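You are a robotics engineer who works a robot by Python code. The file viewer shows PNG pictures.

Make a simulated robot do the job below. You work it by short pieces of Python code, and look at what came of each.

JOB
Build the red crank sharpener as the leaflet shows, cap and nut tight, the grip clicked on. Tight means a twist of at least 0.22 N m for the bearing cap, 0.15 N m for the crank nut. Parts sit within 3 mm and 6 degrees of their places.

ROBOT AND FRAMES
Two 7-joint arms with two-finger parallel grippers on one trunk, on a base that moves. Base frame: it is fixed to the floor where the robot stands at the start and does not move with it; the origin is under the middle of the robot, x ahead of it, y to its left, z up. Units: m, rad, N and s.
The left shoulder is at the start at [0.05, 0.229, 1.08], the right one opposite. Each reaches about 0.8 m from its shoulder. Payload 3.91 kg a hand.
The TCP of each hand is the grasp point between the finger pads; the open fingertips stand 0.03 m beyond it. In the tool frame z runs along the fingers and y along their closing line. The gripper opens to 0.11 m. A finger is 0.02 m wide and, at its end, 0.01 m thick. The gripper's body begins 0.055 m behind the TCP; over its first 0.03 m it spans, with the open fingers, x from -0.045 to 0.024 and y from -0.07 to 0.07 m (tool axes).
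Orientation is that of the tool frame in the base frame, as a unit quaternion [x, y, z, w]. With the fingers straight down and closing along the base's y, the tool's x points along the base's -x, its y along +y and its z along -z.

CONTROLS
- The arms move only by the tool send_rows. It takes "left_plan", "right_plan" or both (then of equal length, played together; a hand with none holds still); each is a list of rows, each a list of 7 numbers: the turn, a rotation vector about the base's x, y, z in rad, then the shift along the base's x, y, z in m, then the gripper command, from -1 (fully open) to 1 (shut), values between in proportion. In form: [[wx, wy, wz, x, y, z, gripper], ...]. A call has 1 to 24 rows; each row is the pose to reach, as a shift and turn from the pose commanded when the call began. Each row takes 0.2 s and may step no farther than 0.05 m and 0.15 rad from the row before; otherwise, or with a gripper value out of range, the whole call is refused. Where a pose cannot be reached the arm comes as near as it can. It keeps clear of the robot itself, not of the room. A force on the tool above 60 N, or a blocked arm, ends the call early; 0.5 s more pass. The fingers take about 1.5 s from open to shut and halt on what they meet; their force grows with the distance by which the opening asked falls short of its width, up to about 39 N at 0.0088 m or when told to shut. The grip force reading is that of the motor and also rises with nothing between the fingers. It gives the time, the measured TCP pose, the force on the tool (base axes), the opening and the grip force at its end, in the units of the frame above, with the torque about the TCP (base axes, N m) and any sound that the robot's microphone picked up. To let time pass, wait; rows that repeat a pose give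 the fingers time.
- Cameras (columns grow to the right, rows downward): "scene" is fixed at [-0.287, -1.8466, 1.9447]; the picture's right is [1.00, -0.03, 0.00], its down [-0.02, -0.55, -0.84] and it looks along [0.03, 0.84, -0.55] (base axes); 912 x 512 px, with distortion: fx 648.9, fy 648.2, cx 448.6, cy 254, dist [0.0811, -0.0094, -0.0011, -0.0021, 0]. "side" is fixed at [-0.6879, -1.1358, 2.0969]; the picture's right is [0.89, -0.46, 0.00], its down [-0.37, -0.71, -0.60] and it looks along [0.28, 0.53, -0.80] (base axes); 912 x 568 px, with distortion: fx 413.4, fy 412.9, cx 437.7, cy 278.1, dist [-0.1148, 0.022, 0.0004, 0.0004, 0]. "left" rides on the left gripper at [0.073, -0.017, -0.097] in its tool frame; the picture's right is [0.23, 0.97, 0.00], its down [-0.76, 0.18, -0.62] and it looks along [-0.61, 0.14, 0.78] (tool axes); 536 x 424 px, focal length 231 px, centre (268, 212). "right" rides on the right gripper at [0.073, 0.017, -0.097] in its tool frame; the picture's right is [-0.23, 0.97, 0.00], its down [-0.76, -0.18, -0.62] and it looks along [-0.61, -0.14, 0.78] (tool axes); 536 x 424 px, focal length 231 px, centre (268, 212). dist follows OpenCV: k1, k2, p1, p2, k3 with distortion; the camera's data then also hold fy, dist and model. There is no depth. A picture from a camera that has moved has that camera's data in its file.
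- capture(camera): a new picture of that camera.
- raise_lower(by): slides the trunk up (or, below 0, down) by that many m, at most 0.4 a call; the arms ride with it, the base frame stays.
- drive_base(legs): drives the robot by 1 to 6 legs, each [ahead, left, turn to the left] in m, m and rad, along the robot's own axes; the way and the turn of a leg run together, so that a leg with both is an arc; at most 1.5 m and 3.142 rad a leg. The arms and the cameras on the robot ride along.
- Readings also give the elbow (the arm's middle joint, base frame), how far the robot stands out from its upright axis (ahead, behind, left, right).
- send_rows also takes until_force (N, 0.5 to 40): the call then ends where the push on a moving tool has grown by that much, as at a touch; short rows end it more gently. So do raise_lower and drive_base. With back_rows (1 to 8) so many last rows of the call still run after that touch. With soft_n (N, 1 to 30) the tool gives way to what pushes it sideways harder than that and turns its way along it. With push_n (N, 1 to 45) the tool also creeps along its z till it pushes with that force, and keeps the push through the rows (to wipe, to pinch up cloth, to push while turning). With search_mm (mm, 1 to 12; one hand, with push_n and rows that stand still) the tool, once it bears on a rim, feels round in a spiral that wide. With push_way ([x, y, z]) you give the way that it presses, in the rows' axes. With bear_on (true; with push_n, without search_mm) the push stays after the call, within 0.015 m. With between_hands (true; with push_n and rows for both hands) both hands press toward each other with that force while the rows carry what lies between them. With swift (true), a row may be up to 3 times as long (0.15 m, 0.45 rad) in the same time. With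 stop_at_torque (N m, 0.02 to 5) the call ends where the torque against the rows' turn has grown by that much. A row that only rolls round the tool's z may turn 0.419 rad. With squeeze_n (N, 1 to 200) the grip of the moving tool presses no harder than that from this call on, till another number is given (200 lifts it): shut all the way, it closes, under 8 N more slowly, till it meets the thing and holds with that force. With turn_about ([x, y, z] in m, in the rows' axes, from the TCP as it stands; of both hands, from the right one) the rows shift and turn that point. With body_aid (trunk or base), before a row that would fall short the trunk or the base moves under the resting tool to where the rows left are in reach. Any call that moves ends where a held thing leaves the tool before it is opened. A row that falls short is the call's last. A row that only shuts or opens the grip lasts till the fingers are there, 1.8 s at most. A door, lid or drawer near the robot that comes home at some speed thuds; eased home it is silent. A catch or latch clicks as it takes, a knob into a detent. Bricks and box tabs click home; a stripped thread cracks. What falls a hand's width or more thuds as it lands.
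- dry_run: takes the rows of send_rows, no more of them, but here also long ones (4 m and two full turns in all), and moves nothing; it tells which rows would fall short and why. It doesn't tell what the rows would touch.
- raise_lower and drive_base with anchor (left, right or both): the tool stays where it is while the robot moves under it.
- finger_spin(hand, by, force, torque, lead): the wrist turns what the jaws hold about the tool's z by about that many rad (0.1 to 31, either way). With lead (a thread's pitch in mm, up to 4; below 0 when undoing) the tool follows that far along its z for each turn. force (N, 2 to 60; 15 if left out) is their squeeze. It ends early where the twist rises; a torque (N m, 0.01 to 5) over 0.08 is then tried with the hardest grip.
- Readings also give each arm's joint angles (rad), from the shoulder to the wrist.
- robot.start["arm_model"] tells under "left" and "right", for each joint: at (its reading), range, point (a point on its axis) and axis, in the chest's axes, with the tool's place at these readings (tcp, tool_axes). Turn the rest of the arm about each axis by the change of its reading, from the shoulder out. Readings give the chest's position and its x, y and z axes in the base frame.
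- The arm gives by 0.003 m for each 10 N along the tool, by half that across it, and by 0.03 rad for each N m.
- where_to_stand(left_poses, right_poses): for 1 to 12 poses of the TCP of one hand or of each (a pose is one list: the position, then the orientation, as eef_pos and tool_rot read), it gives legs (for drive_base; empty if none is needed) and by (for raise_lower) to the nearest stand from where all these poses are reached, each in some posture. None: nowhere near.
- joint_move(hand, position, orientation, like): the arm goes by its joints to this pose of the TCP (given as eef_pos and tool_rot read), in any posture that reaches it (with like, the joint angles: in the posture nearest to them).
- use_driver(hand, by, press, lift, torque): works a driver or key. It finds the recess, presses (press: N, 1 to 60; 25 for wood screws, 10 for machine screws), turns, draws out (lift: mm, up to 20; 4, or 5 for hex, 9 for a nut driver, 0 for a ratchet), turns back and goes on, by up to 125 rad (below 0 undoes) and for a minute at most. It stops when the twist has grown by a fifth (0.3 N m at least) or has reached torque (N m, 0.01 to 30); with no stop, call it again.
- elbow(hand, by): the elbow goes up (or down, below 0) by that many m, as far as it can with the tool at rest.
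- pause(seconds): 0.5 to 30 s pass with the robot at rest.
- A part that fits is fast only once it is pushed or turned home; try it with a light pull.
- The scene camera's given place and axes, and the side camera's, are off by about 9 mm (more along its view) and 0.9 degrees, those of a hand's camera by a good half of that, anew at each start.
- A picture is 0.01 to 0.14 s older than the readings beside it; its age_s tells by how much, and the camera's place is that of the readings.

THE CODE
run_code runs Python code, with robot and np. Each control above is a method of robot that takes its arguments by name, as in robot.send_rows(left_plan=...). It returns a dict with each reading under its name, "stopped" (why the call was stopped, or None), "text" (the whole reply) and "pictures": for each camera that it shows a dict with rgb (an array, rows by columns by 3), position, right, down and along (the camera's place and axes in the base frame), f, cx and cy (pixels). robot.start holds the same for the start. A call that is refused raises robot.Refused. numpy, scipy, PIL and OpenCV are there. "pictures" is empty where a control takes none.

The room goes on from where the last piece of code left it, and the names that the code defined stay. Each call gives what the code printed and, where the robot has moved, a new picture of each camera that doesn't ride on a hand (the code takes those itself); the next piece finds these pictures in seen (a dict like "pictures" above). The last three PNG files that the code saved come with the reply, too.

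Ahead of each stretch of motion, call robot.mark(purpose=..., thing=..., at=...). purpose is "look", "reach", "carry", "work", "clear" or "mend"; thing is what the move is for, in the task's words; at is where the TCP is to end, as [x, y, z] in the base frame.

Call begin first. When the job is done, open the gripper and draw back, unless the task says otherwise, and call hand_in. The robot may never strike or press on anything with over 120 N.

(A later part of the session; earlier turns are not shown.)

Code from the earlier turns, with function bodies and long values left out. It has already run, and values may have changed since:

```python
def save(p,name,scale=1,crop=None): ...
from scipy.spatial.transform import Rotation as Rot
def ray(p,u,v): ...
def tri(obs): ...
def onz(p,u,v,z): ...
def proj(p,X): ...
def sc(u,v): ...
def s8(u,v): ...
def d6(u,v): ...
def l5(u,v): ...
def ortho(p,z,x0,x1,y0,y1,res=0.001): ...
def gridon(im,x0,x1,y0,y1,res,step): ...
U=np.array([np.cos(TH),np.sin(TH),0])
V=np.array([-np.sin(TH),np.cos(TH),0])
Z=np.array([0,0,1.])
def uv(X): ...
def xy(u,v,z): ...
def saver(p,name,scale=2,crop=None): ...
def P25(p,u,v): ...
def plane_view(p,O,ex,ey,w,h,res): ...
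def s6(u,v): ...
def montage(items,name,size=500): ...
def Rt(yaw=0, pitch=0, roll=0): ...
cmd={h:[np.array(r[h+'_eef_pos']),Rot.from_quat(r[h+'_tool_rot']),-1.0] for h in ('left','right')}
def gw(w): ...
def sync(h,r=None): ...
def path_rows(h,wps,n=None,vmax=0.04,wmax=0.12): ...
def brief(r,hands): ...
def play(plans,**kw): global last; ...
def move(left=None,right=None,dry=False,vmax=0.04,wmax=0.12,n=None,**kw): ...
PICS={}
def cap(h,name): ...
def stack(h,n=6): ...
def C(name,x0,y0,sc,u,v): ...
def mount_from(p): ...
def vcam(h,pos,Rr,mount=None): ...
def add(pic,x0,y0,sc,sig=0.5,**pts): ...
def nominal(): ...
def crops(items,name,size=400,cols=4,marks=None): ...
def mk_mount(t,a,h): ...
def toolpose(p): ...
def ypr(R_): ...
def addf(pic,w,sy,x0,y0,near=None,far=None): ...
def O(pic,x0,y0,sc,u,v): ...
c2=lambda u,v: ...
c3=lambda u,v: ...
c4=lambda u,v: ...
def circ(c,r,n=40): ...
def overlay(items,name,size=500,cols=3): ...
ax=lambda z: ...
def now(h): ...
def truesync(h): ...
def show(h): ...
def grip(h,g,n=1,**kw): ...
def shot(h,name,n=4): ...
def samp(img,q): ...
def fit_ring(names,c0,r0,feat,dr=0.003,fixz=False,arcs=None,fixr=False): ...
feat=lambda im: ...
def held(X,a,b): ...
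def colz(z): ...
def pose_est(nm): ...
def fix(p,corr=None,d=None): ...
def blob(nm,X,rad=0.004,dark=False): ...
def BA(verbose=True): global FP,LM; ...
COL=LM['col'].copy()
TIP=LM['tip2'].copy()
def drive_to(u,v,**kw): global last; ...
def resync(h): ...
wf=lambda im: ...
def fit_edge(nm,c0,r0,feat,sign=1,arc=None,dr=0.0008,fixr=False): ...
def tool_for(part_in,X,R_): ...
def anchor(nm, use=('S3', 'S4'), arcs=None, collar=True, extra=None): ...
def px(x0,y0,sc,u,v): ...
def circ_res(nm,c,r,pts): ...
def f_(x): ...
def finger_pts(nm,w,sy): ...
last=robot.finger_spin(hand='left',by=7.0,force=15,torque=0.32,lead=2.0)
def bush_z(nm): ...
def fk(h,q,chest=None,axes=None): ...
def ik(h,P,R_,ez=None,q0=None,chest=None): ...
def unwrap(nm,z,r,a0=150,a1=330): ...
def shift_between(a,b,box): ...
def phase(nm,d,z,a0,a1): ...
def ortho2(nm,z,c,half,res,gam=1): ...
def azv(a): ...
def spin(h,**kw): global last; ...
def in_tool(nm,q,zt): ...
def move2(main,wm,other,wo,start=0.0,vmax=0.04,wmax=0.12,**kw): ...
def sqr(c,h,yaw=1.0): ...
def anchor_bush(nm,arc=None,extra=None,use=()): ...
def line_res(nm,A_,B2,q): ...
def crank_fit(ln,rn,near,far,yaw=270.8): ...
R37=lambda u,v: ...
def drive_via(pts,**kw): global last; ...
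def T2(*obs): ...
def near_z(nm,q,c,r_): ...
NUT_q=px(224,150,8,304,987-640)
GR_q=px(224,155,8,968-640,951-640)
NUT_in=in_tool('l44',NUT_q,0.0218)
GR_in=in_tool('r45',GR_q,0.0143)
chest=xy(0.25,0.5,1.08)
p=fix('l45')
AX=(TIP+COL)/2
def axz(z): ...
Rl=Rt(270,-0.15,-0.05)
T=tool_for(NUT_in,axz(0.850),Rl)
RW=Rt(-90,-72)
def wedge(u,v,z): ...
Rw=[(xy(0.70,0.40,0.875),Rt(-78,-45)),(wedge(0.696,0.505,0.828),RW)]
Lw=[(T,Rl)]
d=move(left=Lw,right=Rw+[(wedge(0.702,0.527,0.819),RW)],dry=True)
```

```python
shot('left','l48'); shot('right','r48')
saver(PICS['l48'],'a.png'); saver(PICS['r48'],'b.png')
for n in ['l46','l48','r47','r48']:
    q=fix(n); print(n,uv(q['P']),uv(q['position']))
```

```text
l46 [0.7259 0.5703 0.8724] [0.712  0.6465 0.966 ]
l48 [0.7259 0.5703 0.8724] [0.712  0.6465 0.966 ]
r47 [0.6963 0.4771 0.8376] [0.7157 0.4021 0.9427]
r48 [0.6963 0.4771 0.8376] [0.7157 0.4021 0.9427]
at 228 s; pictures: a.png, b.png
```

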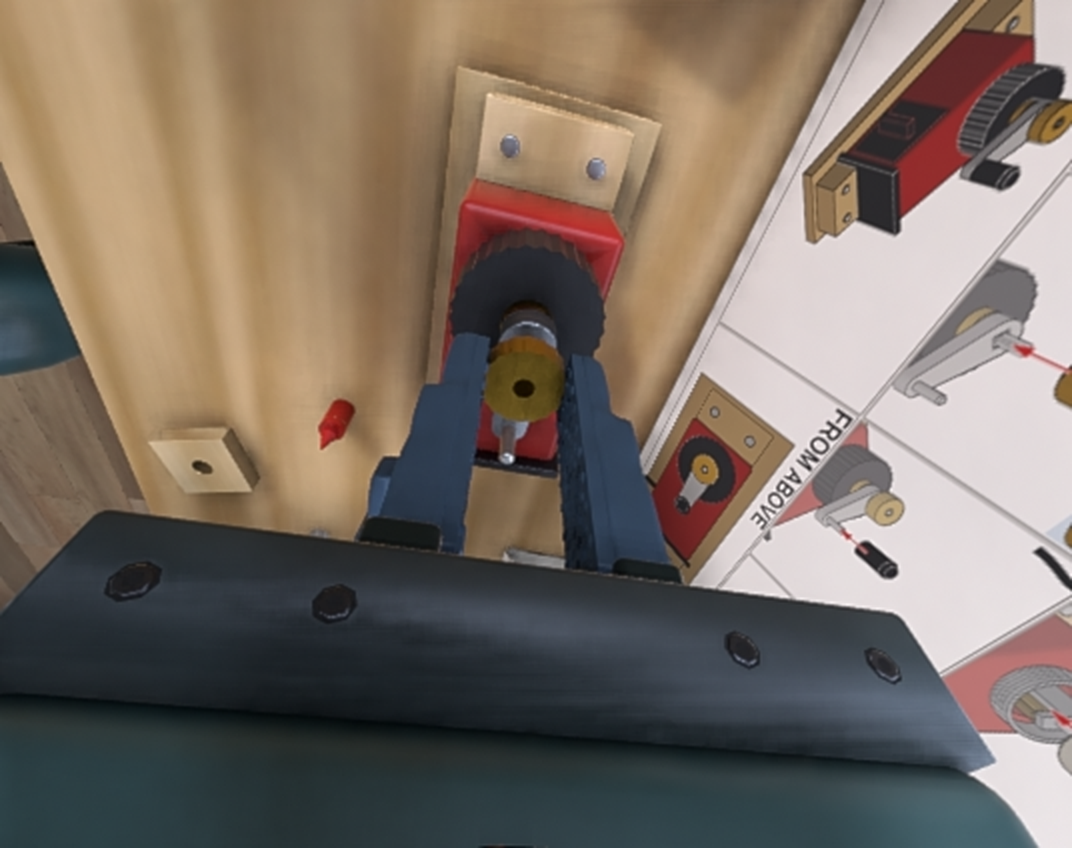

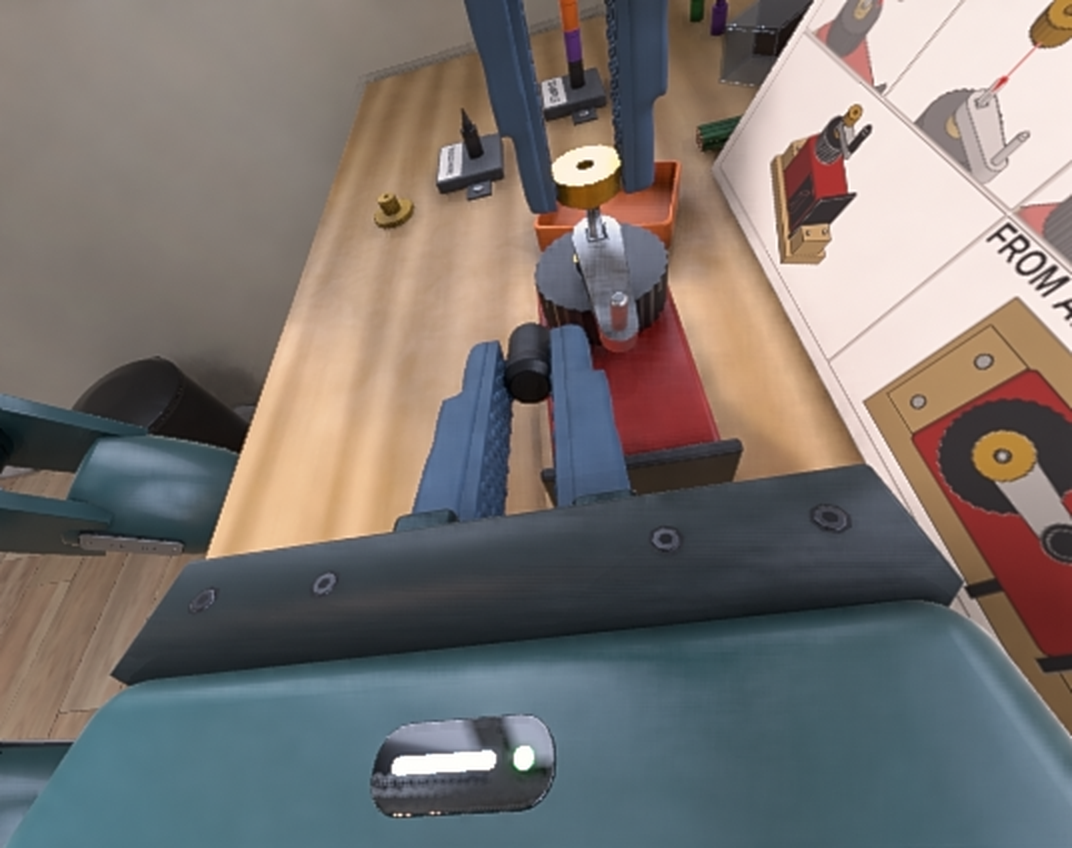

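```python
anchor('l48',use=('S3','S4'),collar=False)
ql=fix('l48'); NT=ql['P']+ql['R'].apply(NUT_in); print('nut top by left',uv(NT), 'TIP',uv(TIP))
crops([('l48',262,185,40),('r48',296,110,50),('r48',300,160,50)],'a.png',size=600,cols=3,
      marks=[proj(ql,np.array([NT,TIP,axz(0.822)])),proj(fix('r48'),np.array([NT,NT-[0,0,0.01],TIP,axz(0.822)])),proj(fix('r48'),np.array([xy(0.7267,0.525,0.837),xy(0.7267,0.525,0.822)]))])
```

```text
l48 anchored on 2 shift [ 0.0003 -0.0005  0.0001] res [ 0.2 -0.2 -0.1  0.5]
nut top by left [0.7262 0.5701 0.8507] TIP [0.727  0.5694 0.836 ]
at 228 s; pictures: a.png
```

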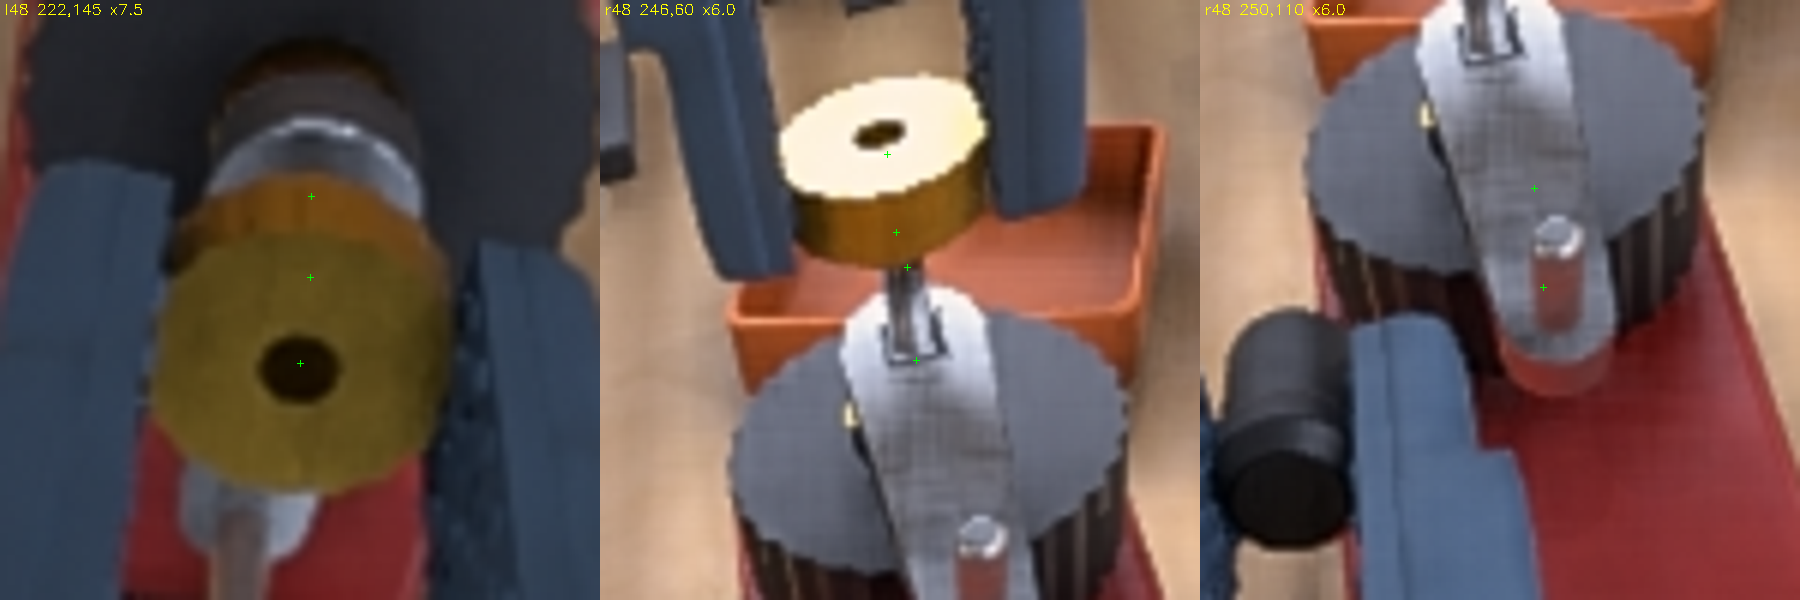

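```python
crops([('l48',254,222,20),('r48',309,156,20),('r48',298,112,20)],'a.png',size=600,cols=3)
print(T2(('l48',506,458),('r48',619,297)))
X,e=tri([(fix('l48'),*NUT_q),O('r48',246,60,6,280,133)]); print('nut',uv(X),e)
X,e=T2(('l48',506,458),('r48',619,297)); print('pin',uv(X),e)
for n in ['l46','l48','r47','r48']:
    p=PICS[n]; print(n,[k for k in p.keys() if k!='rgb'])
```

```text
(array([0.861 , 0.2518, 0.8318]), array([0., 0.]))
nut [0.7259 0.5714 0.8527] [0.00010236013418925258, 0.00010236013418918082]
pin [0.7288 0.5231 0.8318] [0. 0.]
l46 ['position', 'right', 'down', 'along', 'f', 'cx', 'cy', 'age_s', 'hand', 'tcp', 'rot', 'cmd', 'w']
l48 ['position', 'right', 'down', 'along', 'f', 'cx', 'cy', 'age_s', 'hand', 'tcp', 'rot', 'cmd', 'w']
r47 ['position', 'right', 'down', 'along', 'f', 'cx', 'cy', 'age_s', 'hand', 'tcp', 'rot', 'cmd', 'w']
r48 ['position', 'right', 'down', 'along', 'f', 'cx', 'cy', 'age_s', 'hand', 'tcp', 'rot', 'cmd', 'w']
at 228 s; pictures: a.png
```

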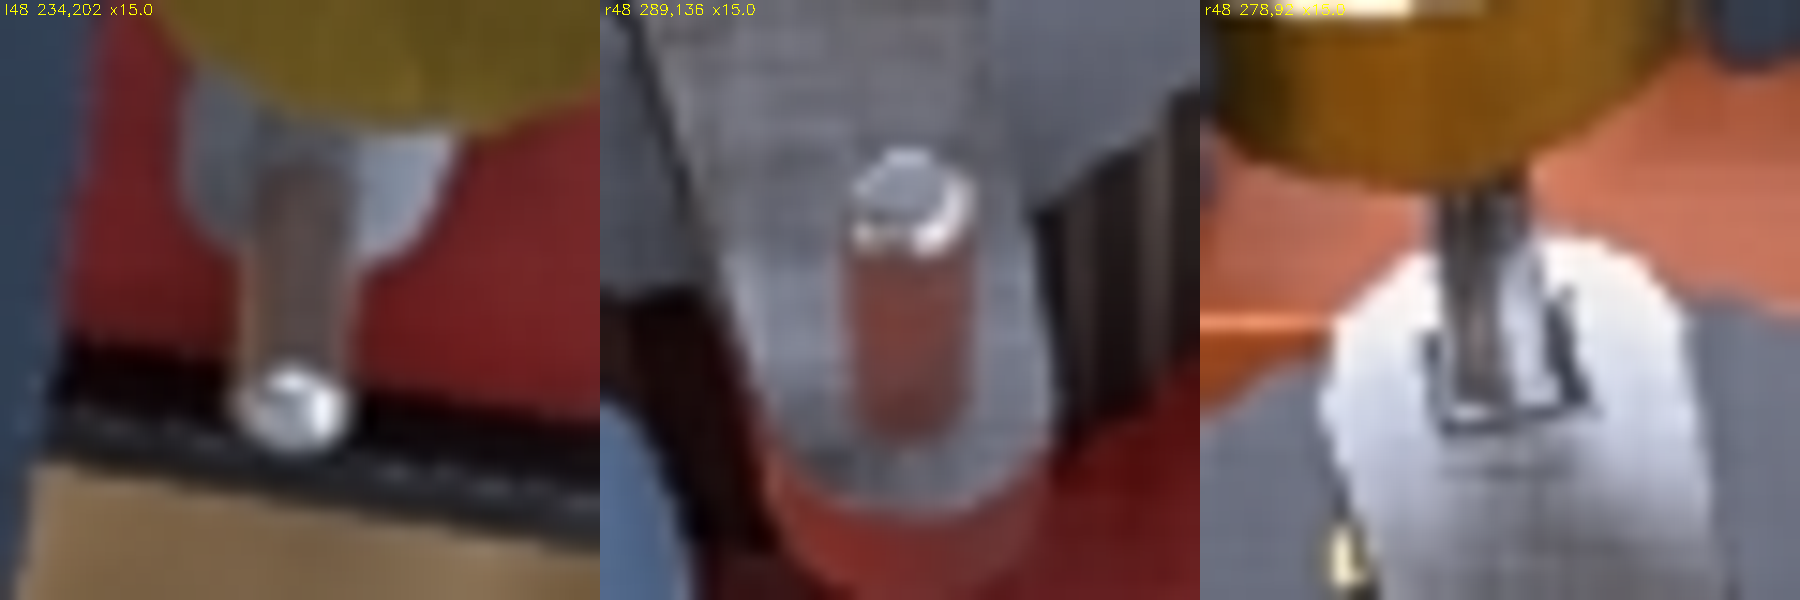

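```python
X,e=tri([O('l48',234,202,15,303,190),O('r48',289,136,15,310,395)]); print('pin base',uv(X),e)
X,e=tri([O('l48',234,202,15,290,408),O('r48',289,136,15,305,190)]); print('pin top',uv(X),e)
o,d=ray(*O('r48',278,92,15,305,365))
for z in [0.818,0.82,0.822,0.824]: print(z,uv(o+d*(z-o[2])/d[2]))
ql=fix('l48')
tips=np.array([ql['P']+ql['R'].apply([sx*0.01,sy*y,0.03]) for sx in(-1,1) for sy in(-1,1) for y in (0.0122,0.0222)])
overlay([('r48',axz(0.835),55,[tips,circ(NT,0.0125),circ(NT-[0,0,0.01],0.0125),circ(axz(0.822),0.0102),circ(axz(0.8084),0.028,60),circ(xy(0.7288,0.5231,0.822),0.0065)]),
         ('l48',axz(0.835),65,[tips,circ(NT,0.0125),circ(NT-[0,0,0.01],0.0125),circ(axz(0.822),0.0102),circ(axz(0.8084),0.028,60),circ(xy(0.7288,0.5231,0.822),0.0065)])],'a.png',size=850,cols=2)
```

```text
pin base [0.7283 0.5255 0.8166] [0.00010616139555573273, 0.00010616139555544993]
pin top [0.7287 0.5232 0.8318] [0.00016332656468850265, 0.00016332656468867536]
0.818 [0.7275 0.5804 0.818 ]
0.82 [0.7273 0.5776 0.82  ]
0.822 [0.7271 0.5747 0.822 ]
0.824 [0.7269 0.5719 0.824 ]
at 228 s; pictures: a.png
```

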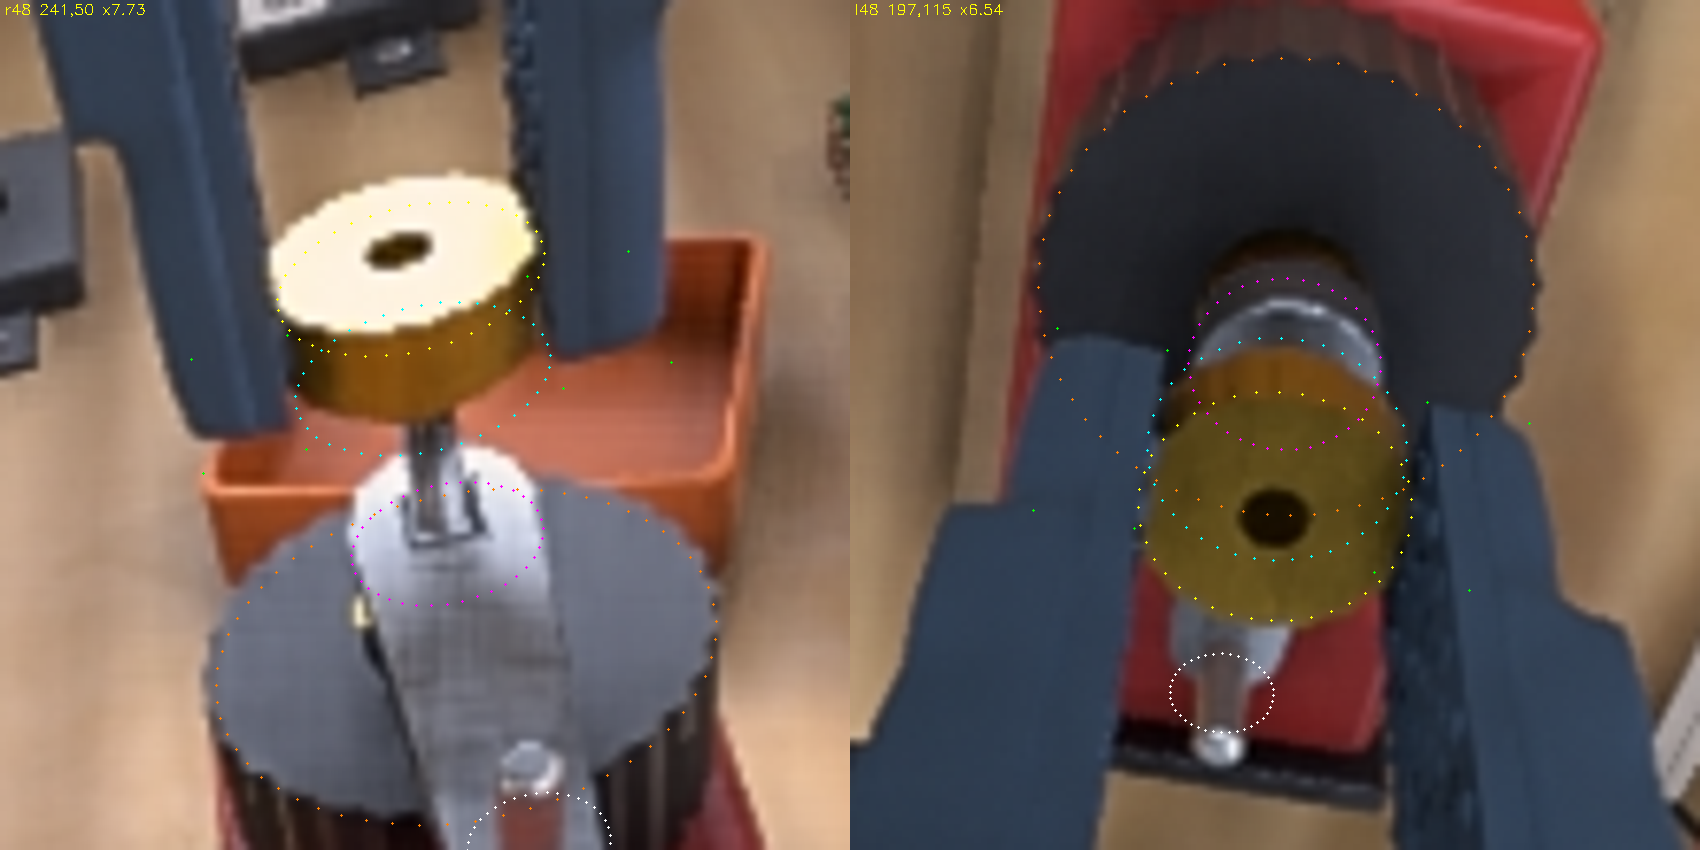

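```python
gray=lambda I:I.mean(2)
red=lambda I:I[...,0]-I[...,2]
capc=axz(0.8084)
for nm,ft,sg,arc in [('l48',red,-1,(90,100)),('l48',gray,-1,(90,100)),('r48',red,-1,(90,180)),('r48',gray,1,(270,70))]:
    c,r_,s=fit_edge(nm,capc,0.028,ft,sign=sg,arc=arc); c2,_,_=fit_edge(nm,capc,0.028,ft,sign=sg,arc=arc,fixr=True); print(nm,uv(c),round(r_,4),round(s,1),uv(c2))
blue=lambda I:I[...,2]-0.6*I[...,0]
c,r_,s=fit_edge('r48',capc,0.028,blue,sign=1); print('r48 blue',uv(c),r_,s)
c2,r2,s2=fit_edge('r48',xy(0.7259,0.5714,0.8527),0.0125,lambda I:I[...,2]+I[...,1],sign=1); print('nut top r48',uv(c2),r2,s2)
overlay([('r48',axz(0.825),55,[circ(c,r_,80),circ(c2,r2)])],'a.png',size=900,cols=1)
```

```text
l48 [0.7269 0.5697 0.8084] 0.0285 -28.8 [0.7268 0.5704 0.8084]
l48 [0.7267 0.569  0.8084] 0.029 -20.7 [0.7271 0.5703 0.8084]
r48 [0.7264 0.572  0.8084] 0.0291 -26.7 [0.7266 0.5726 0.8084]
r48 [0.7263 0.5717 0.8084] 0.0285 -30.4 [0.7264 0.571  0.8084]
r48 blue [0.7265 0.5722 0.8084] 0.02890362816997351 -26.198683375984047
nut top r48 [0.7256 0.5711 0.8527] 0.012603010219660269 -202.1909397857424
at 228 s; pictures: a.png
```

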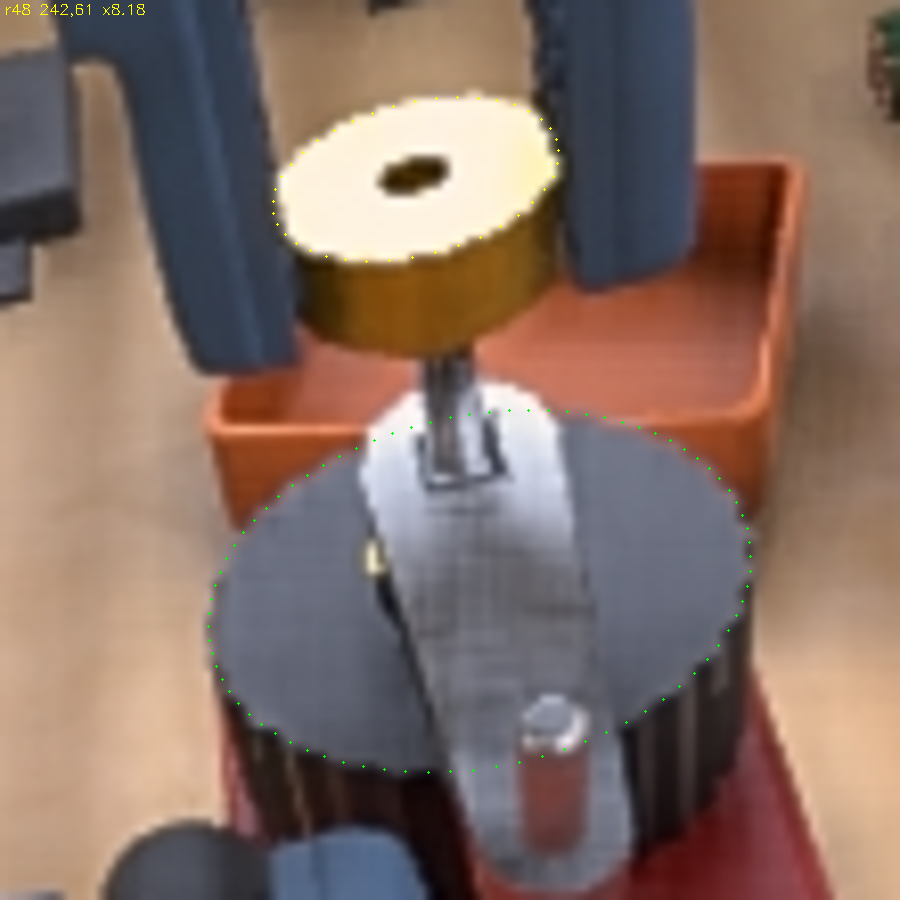

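```python
qcap=proj(fix('r48'),xy(0.7264,0.5719,0.8084))[0]; qnut=proj(fix('r48'),c2)[0]
anchor('r48',use=(),collar=False,extra=[(xy(0.7268,0.5695,0.8084),qcap,0.15)])
X,e=tri([(fix('l48'),*NUT_q),(fix('r48'),*qnut)]); print('nut',uv(X),e); NUTX=X
X,e=tri([O('l48',234,202,15,303,190),O('r48',289,136,15,310,395)]); print('pin base',uv(X),e)
X,e=tri([O('l48',234,202,15,290,408),O('r48',289,136,15,305,190)]); print('pin top',uv(X),e)
o,d=ray(*O('r48',278,92,15,305,365))
for z in [0.82,0.822,0.824,0.826]: print(z,uv(o+d*(z-o[2])/d[2]))
o,d=ray(*O('r48',242,61,8.18,445,360)); print('shaft at nut bottom', uv(o+d*((0.5696-uv(o)[1])/(d@V))))
print(uv(fix('l48')['P']),uv(fix('r48')['P']), uv(cmd['left'][0]),uv(cmd['right'][0]))
print(last['text'])
```

```text
r48 anchored on 1 shift [ 0.0005 -0.0009 -0.0011] res [0.3 0.4]
nut [0.7261 0.5706 0.8514] [2.250949121617712e-05, 2.2509491216086356e-05]
pin base [0.7286 0.5246 0.8155] [6.365310894426707e-05, 6.365310894407914e-05]
pin top [0.729  0.5222 0.8308] [1.797495334137585e-06, 1.7974953342393308e-06]
0.82 [0.7277 0.5751 0.82  ]
0.822 [0.7275 0.5722 0.822 ]
0.824 [0.7273 0.5694 0.824 ]
0.826 [0.7271 0.5665 0.826 ]
shaft at nut bottom [0.7269 0.5696 0.834 ]
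[0.7262 0.5698 0.8725] [0.6968 0.4762 0.8366] [0.7268 0.5692 0.8718] [0.696  0.4765 0.8373]
clock: 227.7
left_eef_pos: [0.8735, 0.2979, 0.8725]
left_tool_rot: [0.815, 0.579, 0.0, 0.0]
left_ft_force: [-0.9, 0.3, -0.7]
left_moment: [-0.02, -0.05, -0.05]
left_gripper_width: 0.0232
left_gripper_force: 39.1
left_joint angles: [1.405, 0.419, -1.401, 1.592, -1.721, 1.674, 2.73]
left_elbow: [0.8302, 0.5947, 1.0359]
right_eef_pos: [0.8164, 0.2186, 0.8369]
right_tool_rot: [0.659, 0.467, 0.482, -0.339]
right_ft_force: [0.0, -0.1, -0.3]
right_moment: [-0.03, 0.01, -0.02]
right_gripper_width: 0.0155
right_gripper_force: 39.1
right_joint angles: [0.785, 0.688, -1.08, 1.665, -1.016, 0.787, -1.267]
right_elbow: [0.4816, -0.0771, 0.9109]
left joints allow a turn about the tool's z of: [5.585, -0.175]
right joints allow a turn about the tool's z of: [5.585, -1.745]
trunk travel left (down, up): [-0.3, 0.203]
robot x, y, heading: [0.401, 0.3877, -0.34]
stands out: [0.533, 0.295, 0.401, 0.485]
chest position: [0.3998, 0.3896, 1.081]
chest axes: [[0.9418, -0.3363, 0.0], [0.3363, 0.9418, 0.0001], [-0.0001, -0.0001, 1.0]]
stops so far: 1
at 228 s; pictures: none, as the robot has not moved
```

```python
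Wp=wedge(0.7015,0.526,0.8185)
robot.mark(purpose='reach',thing='crank arm (hold it against turning)',at=[float(x) for x in Wp])
tl=cmd['left'][0]+0.0008*U-0.0011*V-0.003*Z
r=move(left=[(tl,cmd['left'][1],1.0)],right=[(wedge(0.699,0.517,0.8215),RW,1.0),(Wp,RW,1.0)],vmax=0.006)
shot('left','l49'); shot('right','r49')
crops([('l49',262,185,60),('r49',290,140,90)],'a.png',size=800,cols=2)
```

```text
left uvz [0.7266 0.5685 0.8691] yaw,pitch,roll [-89.8  -0.    0. ] F [-0.7 -0.1 -0.1] M [ 0.03 -0.02  0.01] w 0.0232 gf 38.7 q [1.4, 0.412, -1.405, 1.583, -1.728, 1.669, 2.728]
right uvz [0.7028 0.4981 0.826 ] yaw,pitch,roll [-89.9 -72.    0.1] F [ 0.9  0.6 -0.4] M [-0.03  0.02  0.  ] w 0.0155 gf 38.7 q [0.798, 0.621, -1.105, 1.613, -1.045, 0.771, -1.26]
stopped: None t 229.0 chest [0.248  0.5004 1.081 ]
left joints allow a turn about the tool's z of: [5.585, -0.349]
right joints allow a turn about the tool's z of: [5.585, -1.745]
stops so far: 1
at 229 s; pictures: scene, side, a.png
```

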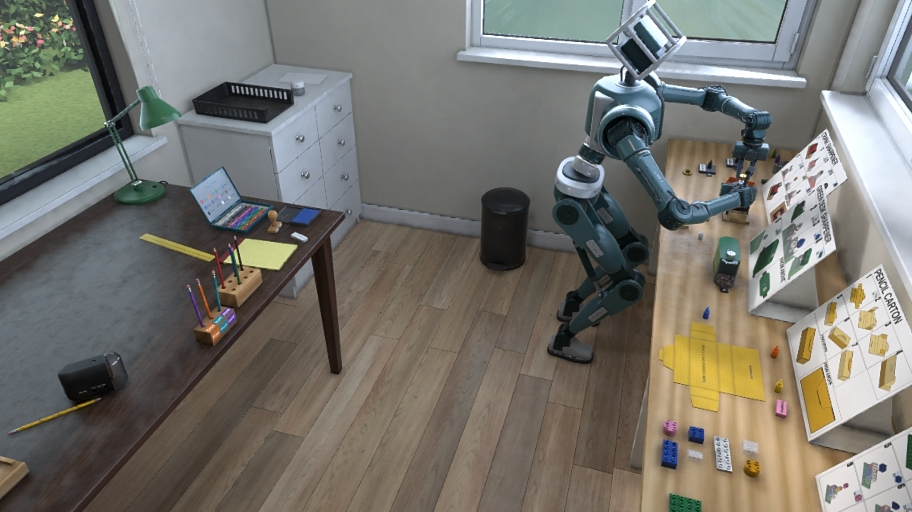

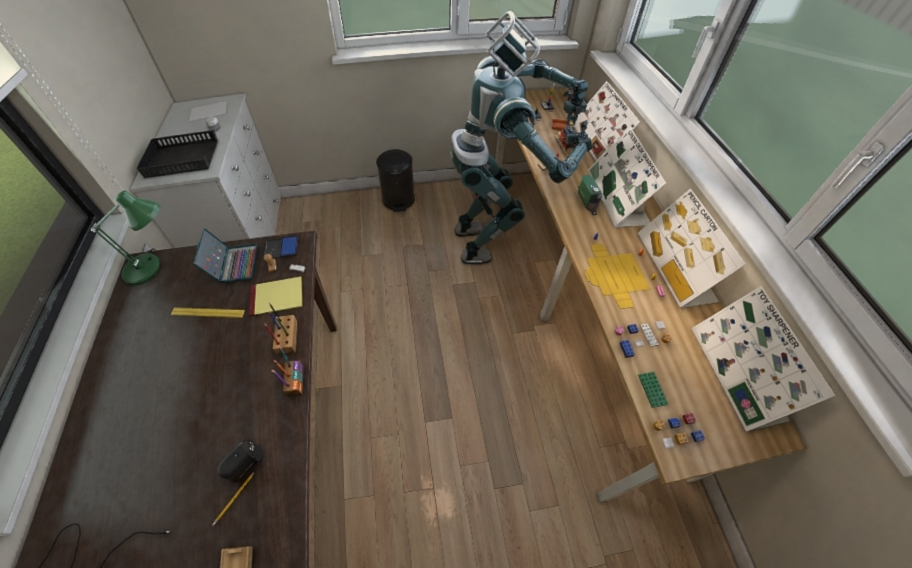

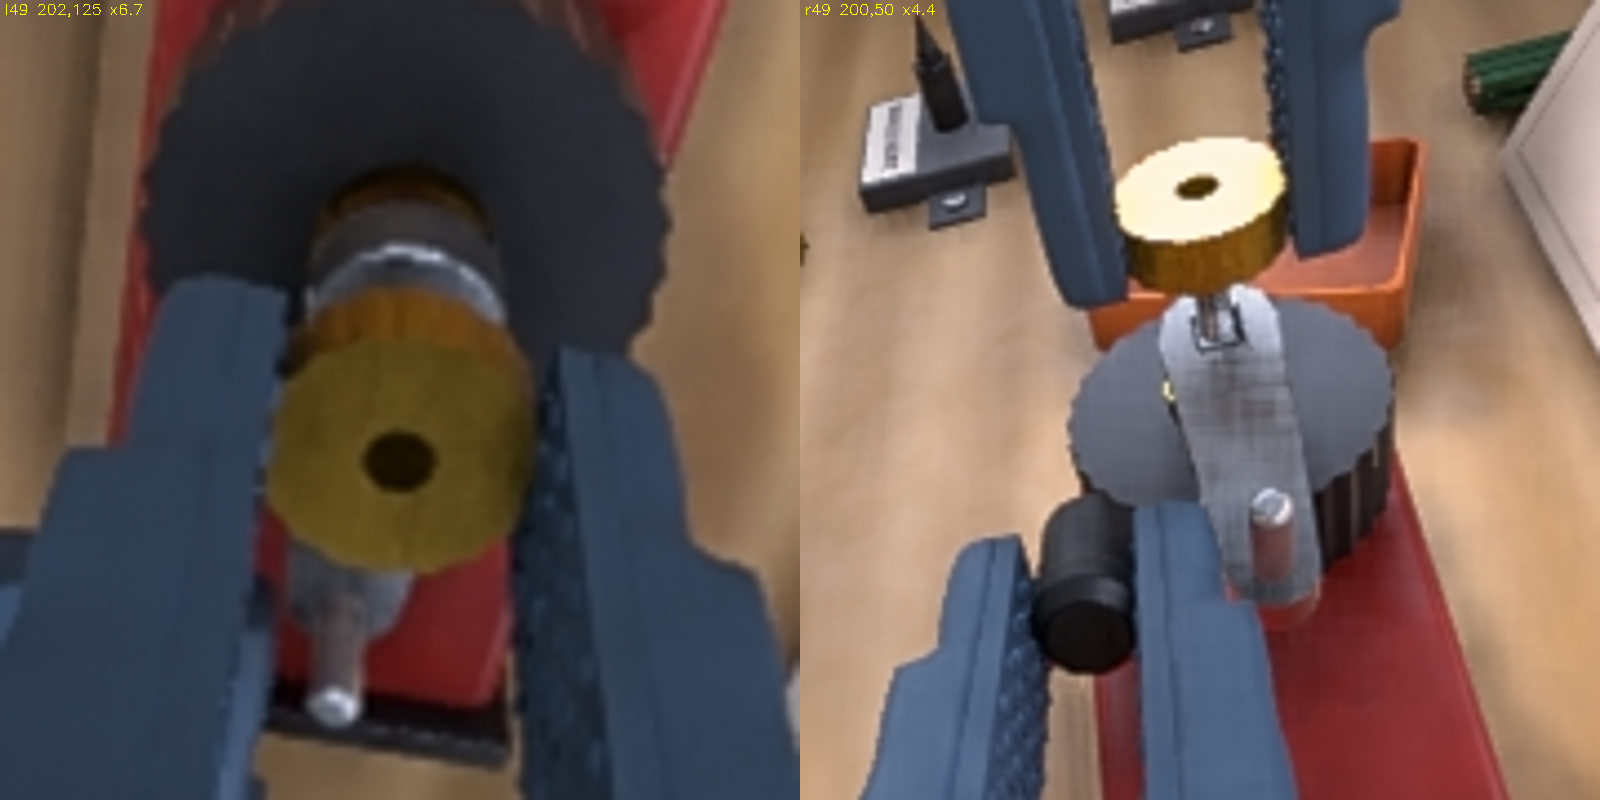

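```python
anchor('l49',collar=False)
cc,rr,s=fit_edge('r49',capc,0.0289,blue,sign=1,arc=(70,120)); print(uv(cc),rr,s)
anchor('r49',use=(),collar=False,extra=[(xy(0.7268,0.5695,0.8084),proj(fix('r49'),cc)[0],0.15)])
c2,r2,s2=fit_edge('r49',xy(0.7269,0.5695,0.8484),0.0125,lambda I:I[...,2]+I[...,1],sign=1); print('nut top r49',uv(c2),r2,s2)
X,e=tri([(fix('l49'),*NUT_q),(fix('r49'),*proj(fix('r49'),c2)[0])]); print('nut',uv(X),e)
o,d=ray(*O('r49',200,50,4.444,412,300)); print('shaft', uv(o+d*((0.5696-uv(o)[1])/(d@V))))
X,e=tri([O('l49',202,125,6.667,334,704),O('r49',200,50,4.444,469,504)]); print('pin top',uv(X),e)
print(uv(fix('l49')['P']),uv(fix('r49')['P']))
```

```text
l49 anchored on 2 shift [ 0.0005 -0.0004  0.    ] res [ 0.4  0.  -0.2  0.2]
[0.7268 0.5708 0.8084] 0.028276684883700373 -32.3023188621095
r49 anchored on 1 shift [ 0.     -0.0005 -0.0006] res [0.1 0.2]
nut top r49 [0.7268 0.5666 0.8484] 0.012403361406396876 -217.43230222195132
nut [0.7271 0.5684 0.8474] [0.00017164396573115119, 0.00017164396573174012]
shaft [0.7268 0.5696 0.8278]
pin top [0.7289 0.521  0.83  ] [0.00017796210181159034, 0.00017796210181158115]
[0.7272 0.5683 0.8695] [0.7019 0.4975 0.8258]
at 229 s; pictures: none, as the robot has not moved
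```

```python
p0=cmd['left'][0].copy()
robot.mark(purpose='carry',thing='crank nut',at=[float(x) for x in p0-0.008*Z])
rows=[np.r_[0,0,0,0.0007*V-0.0002*U-z*Z,1.0] for z in (0.001,0.0025,0.004,0.0055,0.007,0.0085,0.010,0.0115,0.013)]
r=play({'left':np.array(rows)},until_force=3.0)
print(r['text'][:300])
shot('left','l50'); shot('right','r50')
crops([('l50',262,185,60),('r50',290,110,60)],'a.png',size=800,cols=2)
```

```text
left uvz [0.7264 0.5694 0.8614] yaw,pitch,roll [-89.9  -0.1   0.1] F [-0.2 -0.2 -0.4] M [0.01 0.01 0.01] w 0.0232 gf 38.9 q [1.386, 0.415, -1.414, 1.581, -1.738, 1.655, 2.724]
stopped: stopped in row 8 (left hand): the force on the tool changed by as much as was asked; the commanded pose now lies on the row's line, as far along as the tool got t 231.2 chest [0.248  0.5003 1.081 ]
left joints allow a turn about the tool's z of: [5.585, -0.349]
stops so far: 1
stopped in row 8 (left hand): the force on the tool changed by as much as was asked; the commanded pose now lies on the row's line, as far along as the tool got
clock: 231.2
left_eef_pos: [0.8741, 0.2963, 0.8614]
left_tool_rot: [0.815, 0.579, 0.001, 0.0]
left_ft_force: [-0.3, -0.1, -0.4]
left_moment: [0.01, 0.01, 0.01]
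left_gripper_width: 0.0232
left_gripper_force: 38.9
left_joint angles: [1.386, 0.415, -1.414, 1.581, -1.738, 1.655, 2.724]
left_elbow: [0.83
at 231 s; pictures: scene, side, a.png
```

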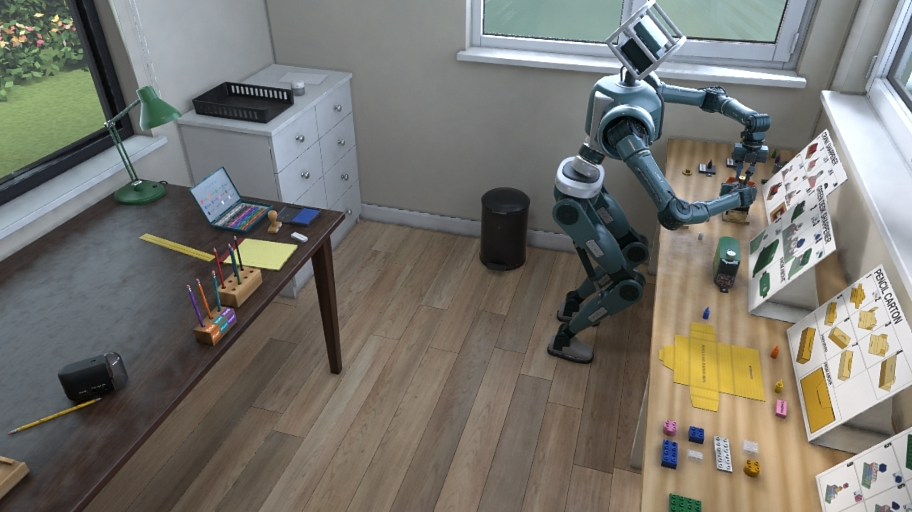

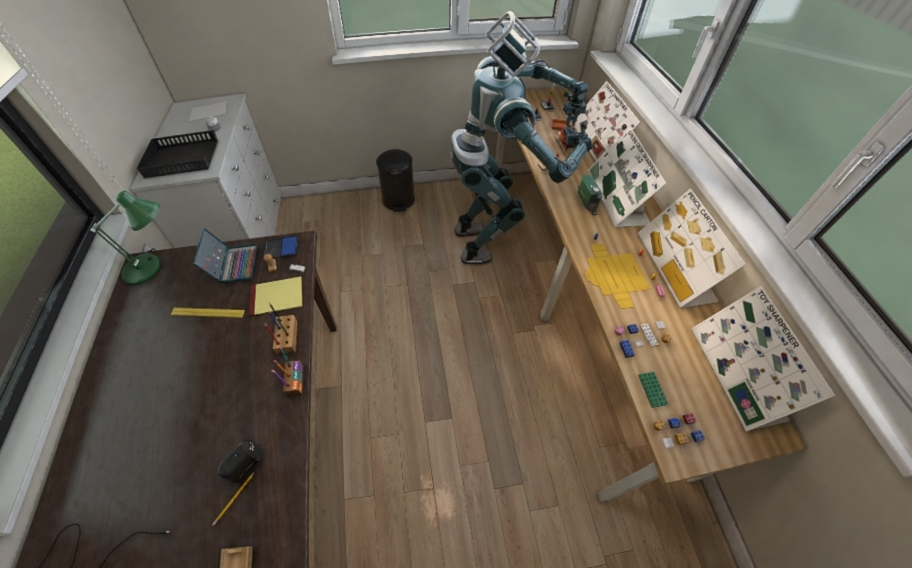

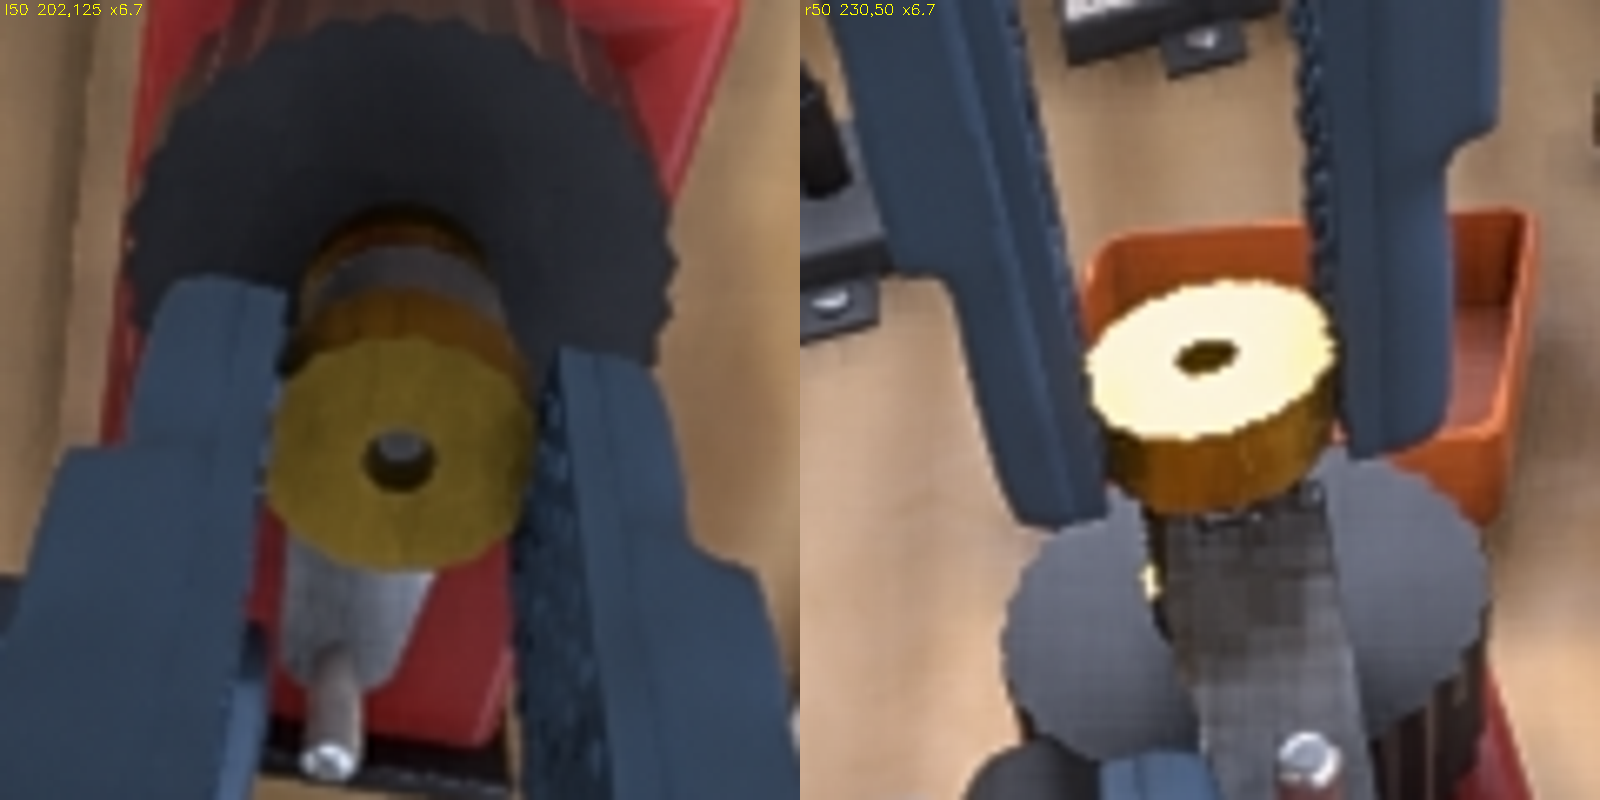

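```python
robot.mark(purpose='work',thing='crank nut',at=[float(x) for x in cmd['left'][0]-0.001*Z])
z0=last['left_eef_pos'][2]
rows=[np.r_[0,0,-a,0,0,0,1.0] for a in np.r_[0.0,0.2,np.arange(1,13)*0.39+0.2]]
r=play({'left':np.array(rows)},push_n=4.0,stop_at_torque=0.2)
print(r['text'][:500])
shot('left','l51'); shot('right','r51')
crops([('l51',262,185,60),('r51',290,110,60),('r51',290,150,90)],'a.png',size=600,cols=3)
```

```text
left uvz [0.7262 0.569  0.8612] yaw,pitch,roll [-9.7 -0.1 -0. ] F [-0.2 -1.1  2.7] M [0.03 0.01 0.  ] w 0.0232 gf 38.8 q [1.489, 0.424, -1.553, 1.581, -1.644, 1.555, -2.147]
stopped: None t 234.7 chest [0.248  0.5002 1.081 ]
left joints allow a turn about the tool's z of: [0.698, -5.236]
stops so far: 1
clock: 234.7
left_eef_pos: [0.8738, 0.296, 0.8612]
left_tool_rot: [0.251, 0.968, 0.0, -0.001]
left_ft_force: [-0.6, -1.0, 2.7]
left_moment: [0.03, 0.0, 0.0]
left_gripper_width: 0.0232
left_gripper_force: 38.8
left_joint angles: [1.489, 0.424, -1.553, 1.581, -1.644, 1.555, -2.147]
left_elbow: [0.8354, 0.5915, 1.055]
right_eef_pos: [0.8279, 0.2368, 0.8261]
right_tool_rot: [0.66, 0.468, 0.481, -0.34]
right_ft_force: [0.3, -0.1, -0.5]
right_moment: [0.01, 0.01, 0.03]
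right_gripper_width: 0.0155
righ
at 235 s; pictures: scene, side, a.png
```

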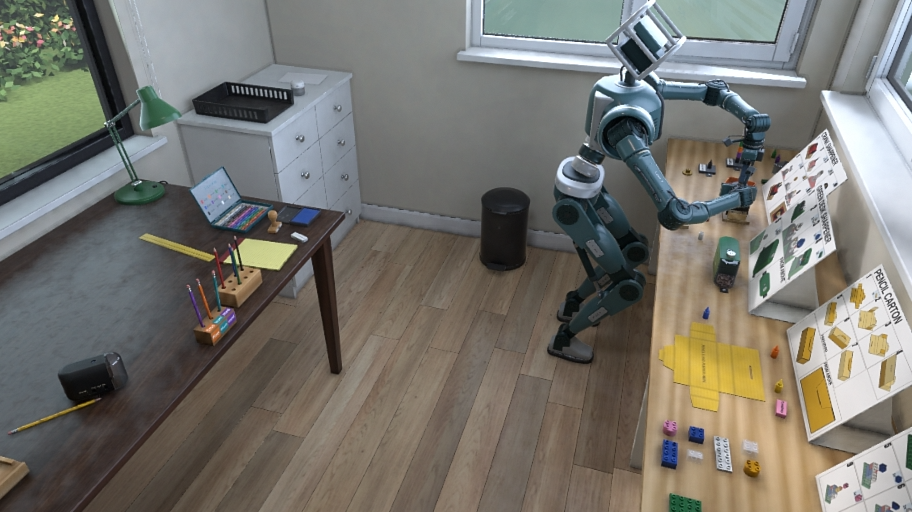

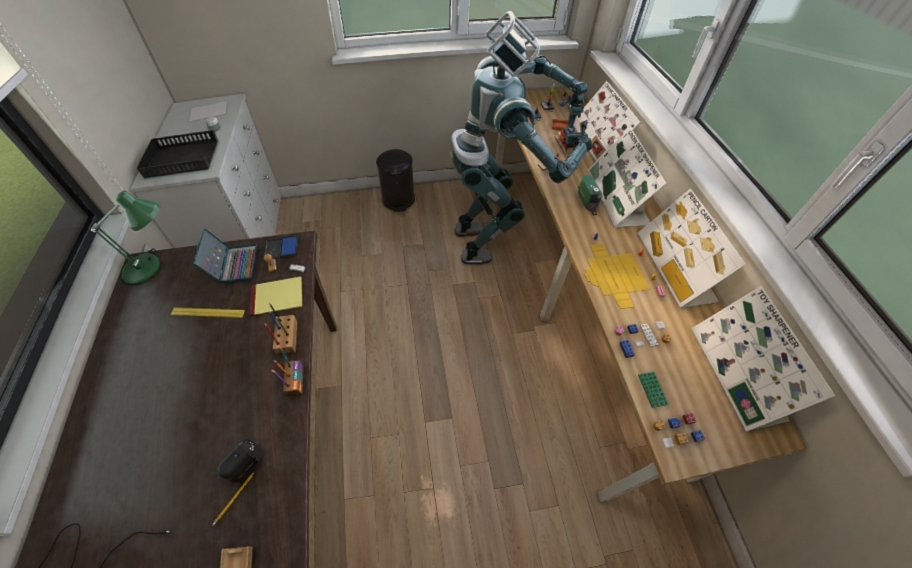

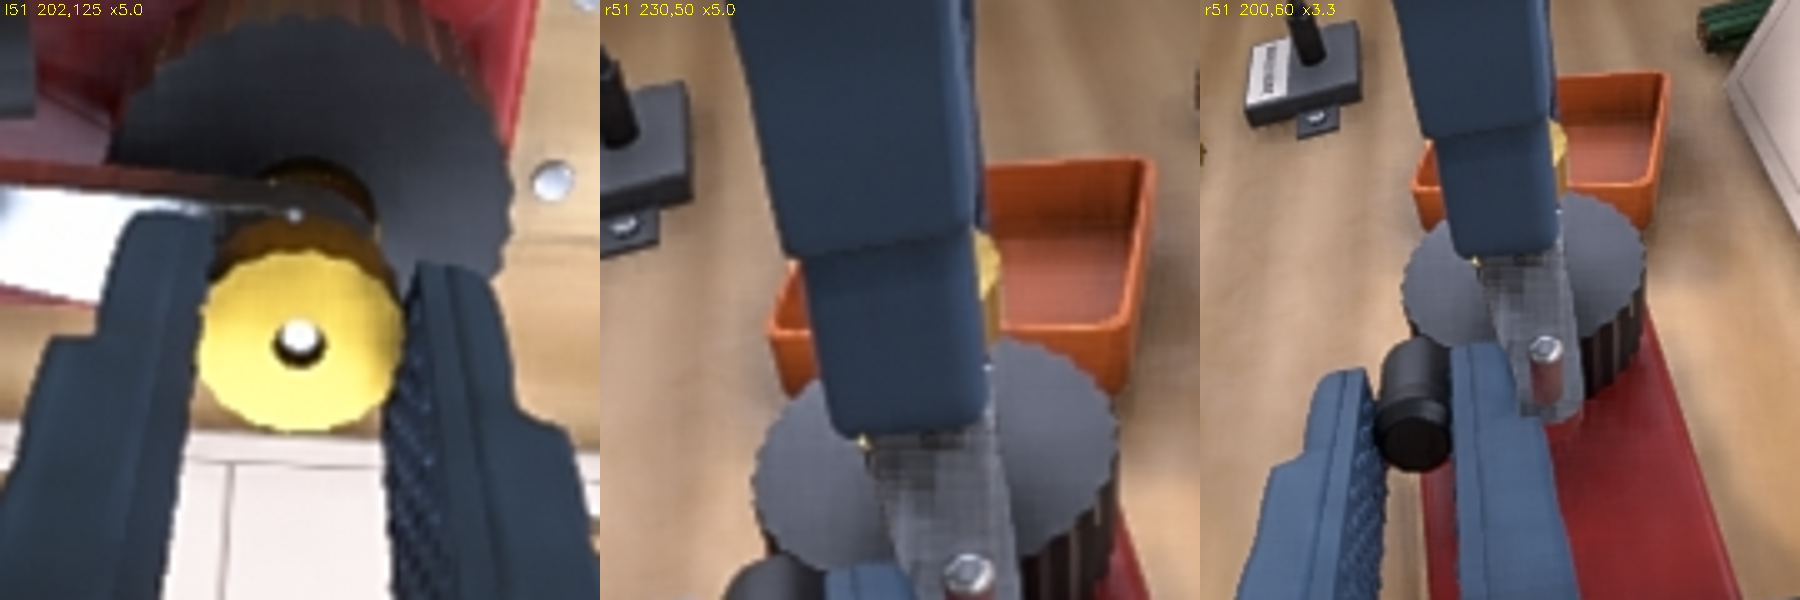

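```python
for n in ['l49','l50','l51']: print(n,uv(toolpose(n)[0]),uv(PICS[n]['tcp']))
r=play({'left':np.array([[0,0,0,0,0,0.003,1.0]]*3)})
print(last['left_ft_force'])
```

```text
l49 [0.7268 0.5688 0.8699] [0.7266 0.5685 0.8691]
l50 [0.7261 0.568  0.8612] [0.7264 0.5694 0.8614]
l51 [0.727  0.5676 0.8605] [0.7262 0.569  0.8612]
left uvz [0.7253 0.5697 0.8611] yaw,pitch,roll [-9.7 -0.3  0.1] F [ 0.2 -0.2 -2.2] M [ 0.02 -0.02  0.  ] w 0.0232 gf 38.6 q [1.491, 0.424, -1.553, 1.583, -1.642, 1.559, -2.145]
stopped: None t 235.3 chest [0.2481 0.5003 1.081 ]
left joints allow a turn about the tool's z of: [0.698, -5.236]
stops so far: 1
[0.1, -0.2, -2.2]
at 235 s; pictures: scene, side
```

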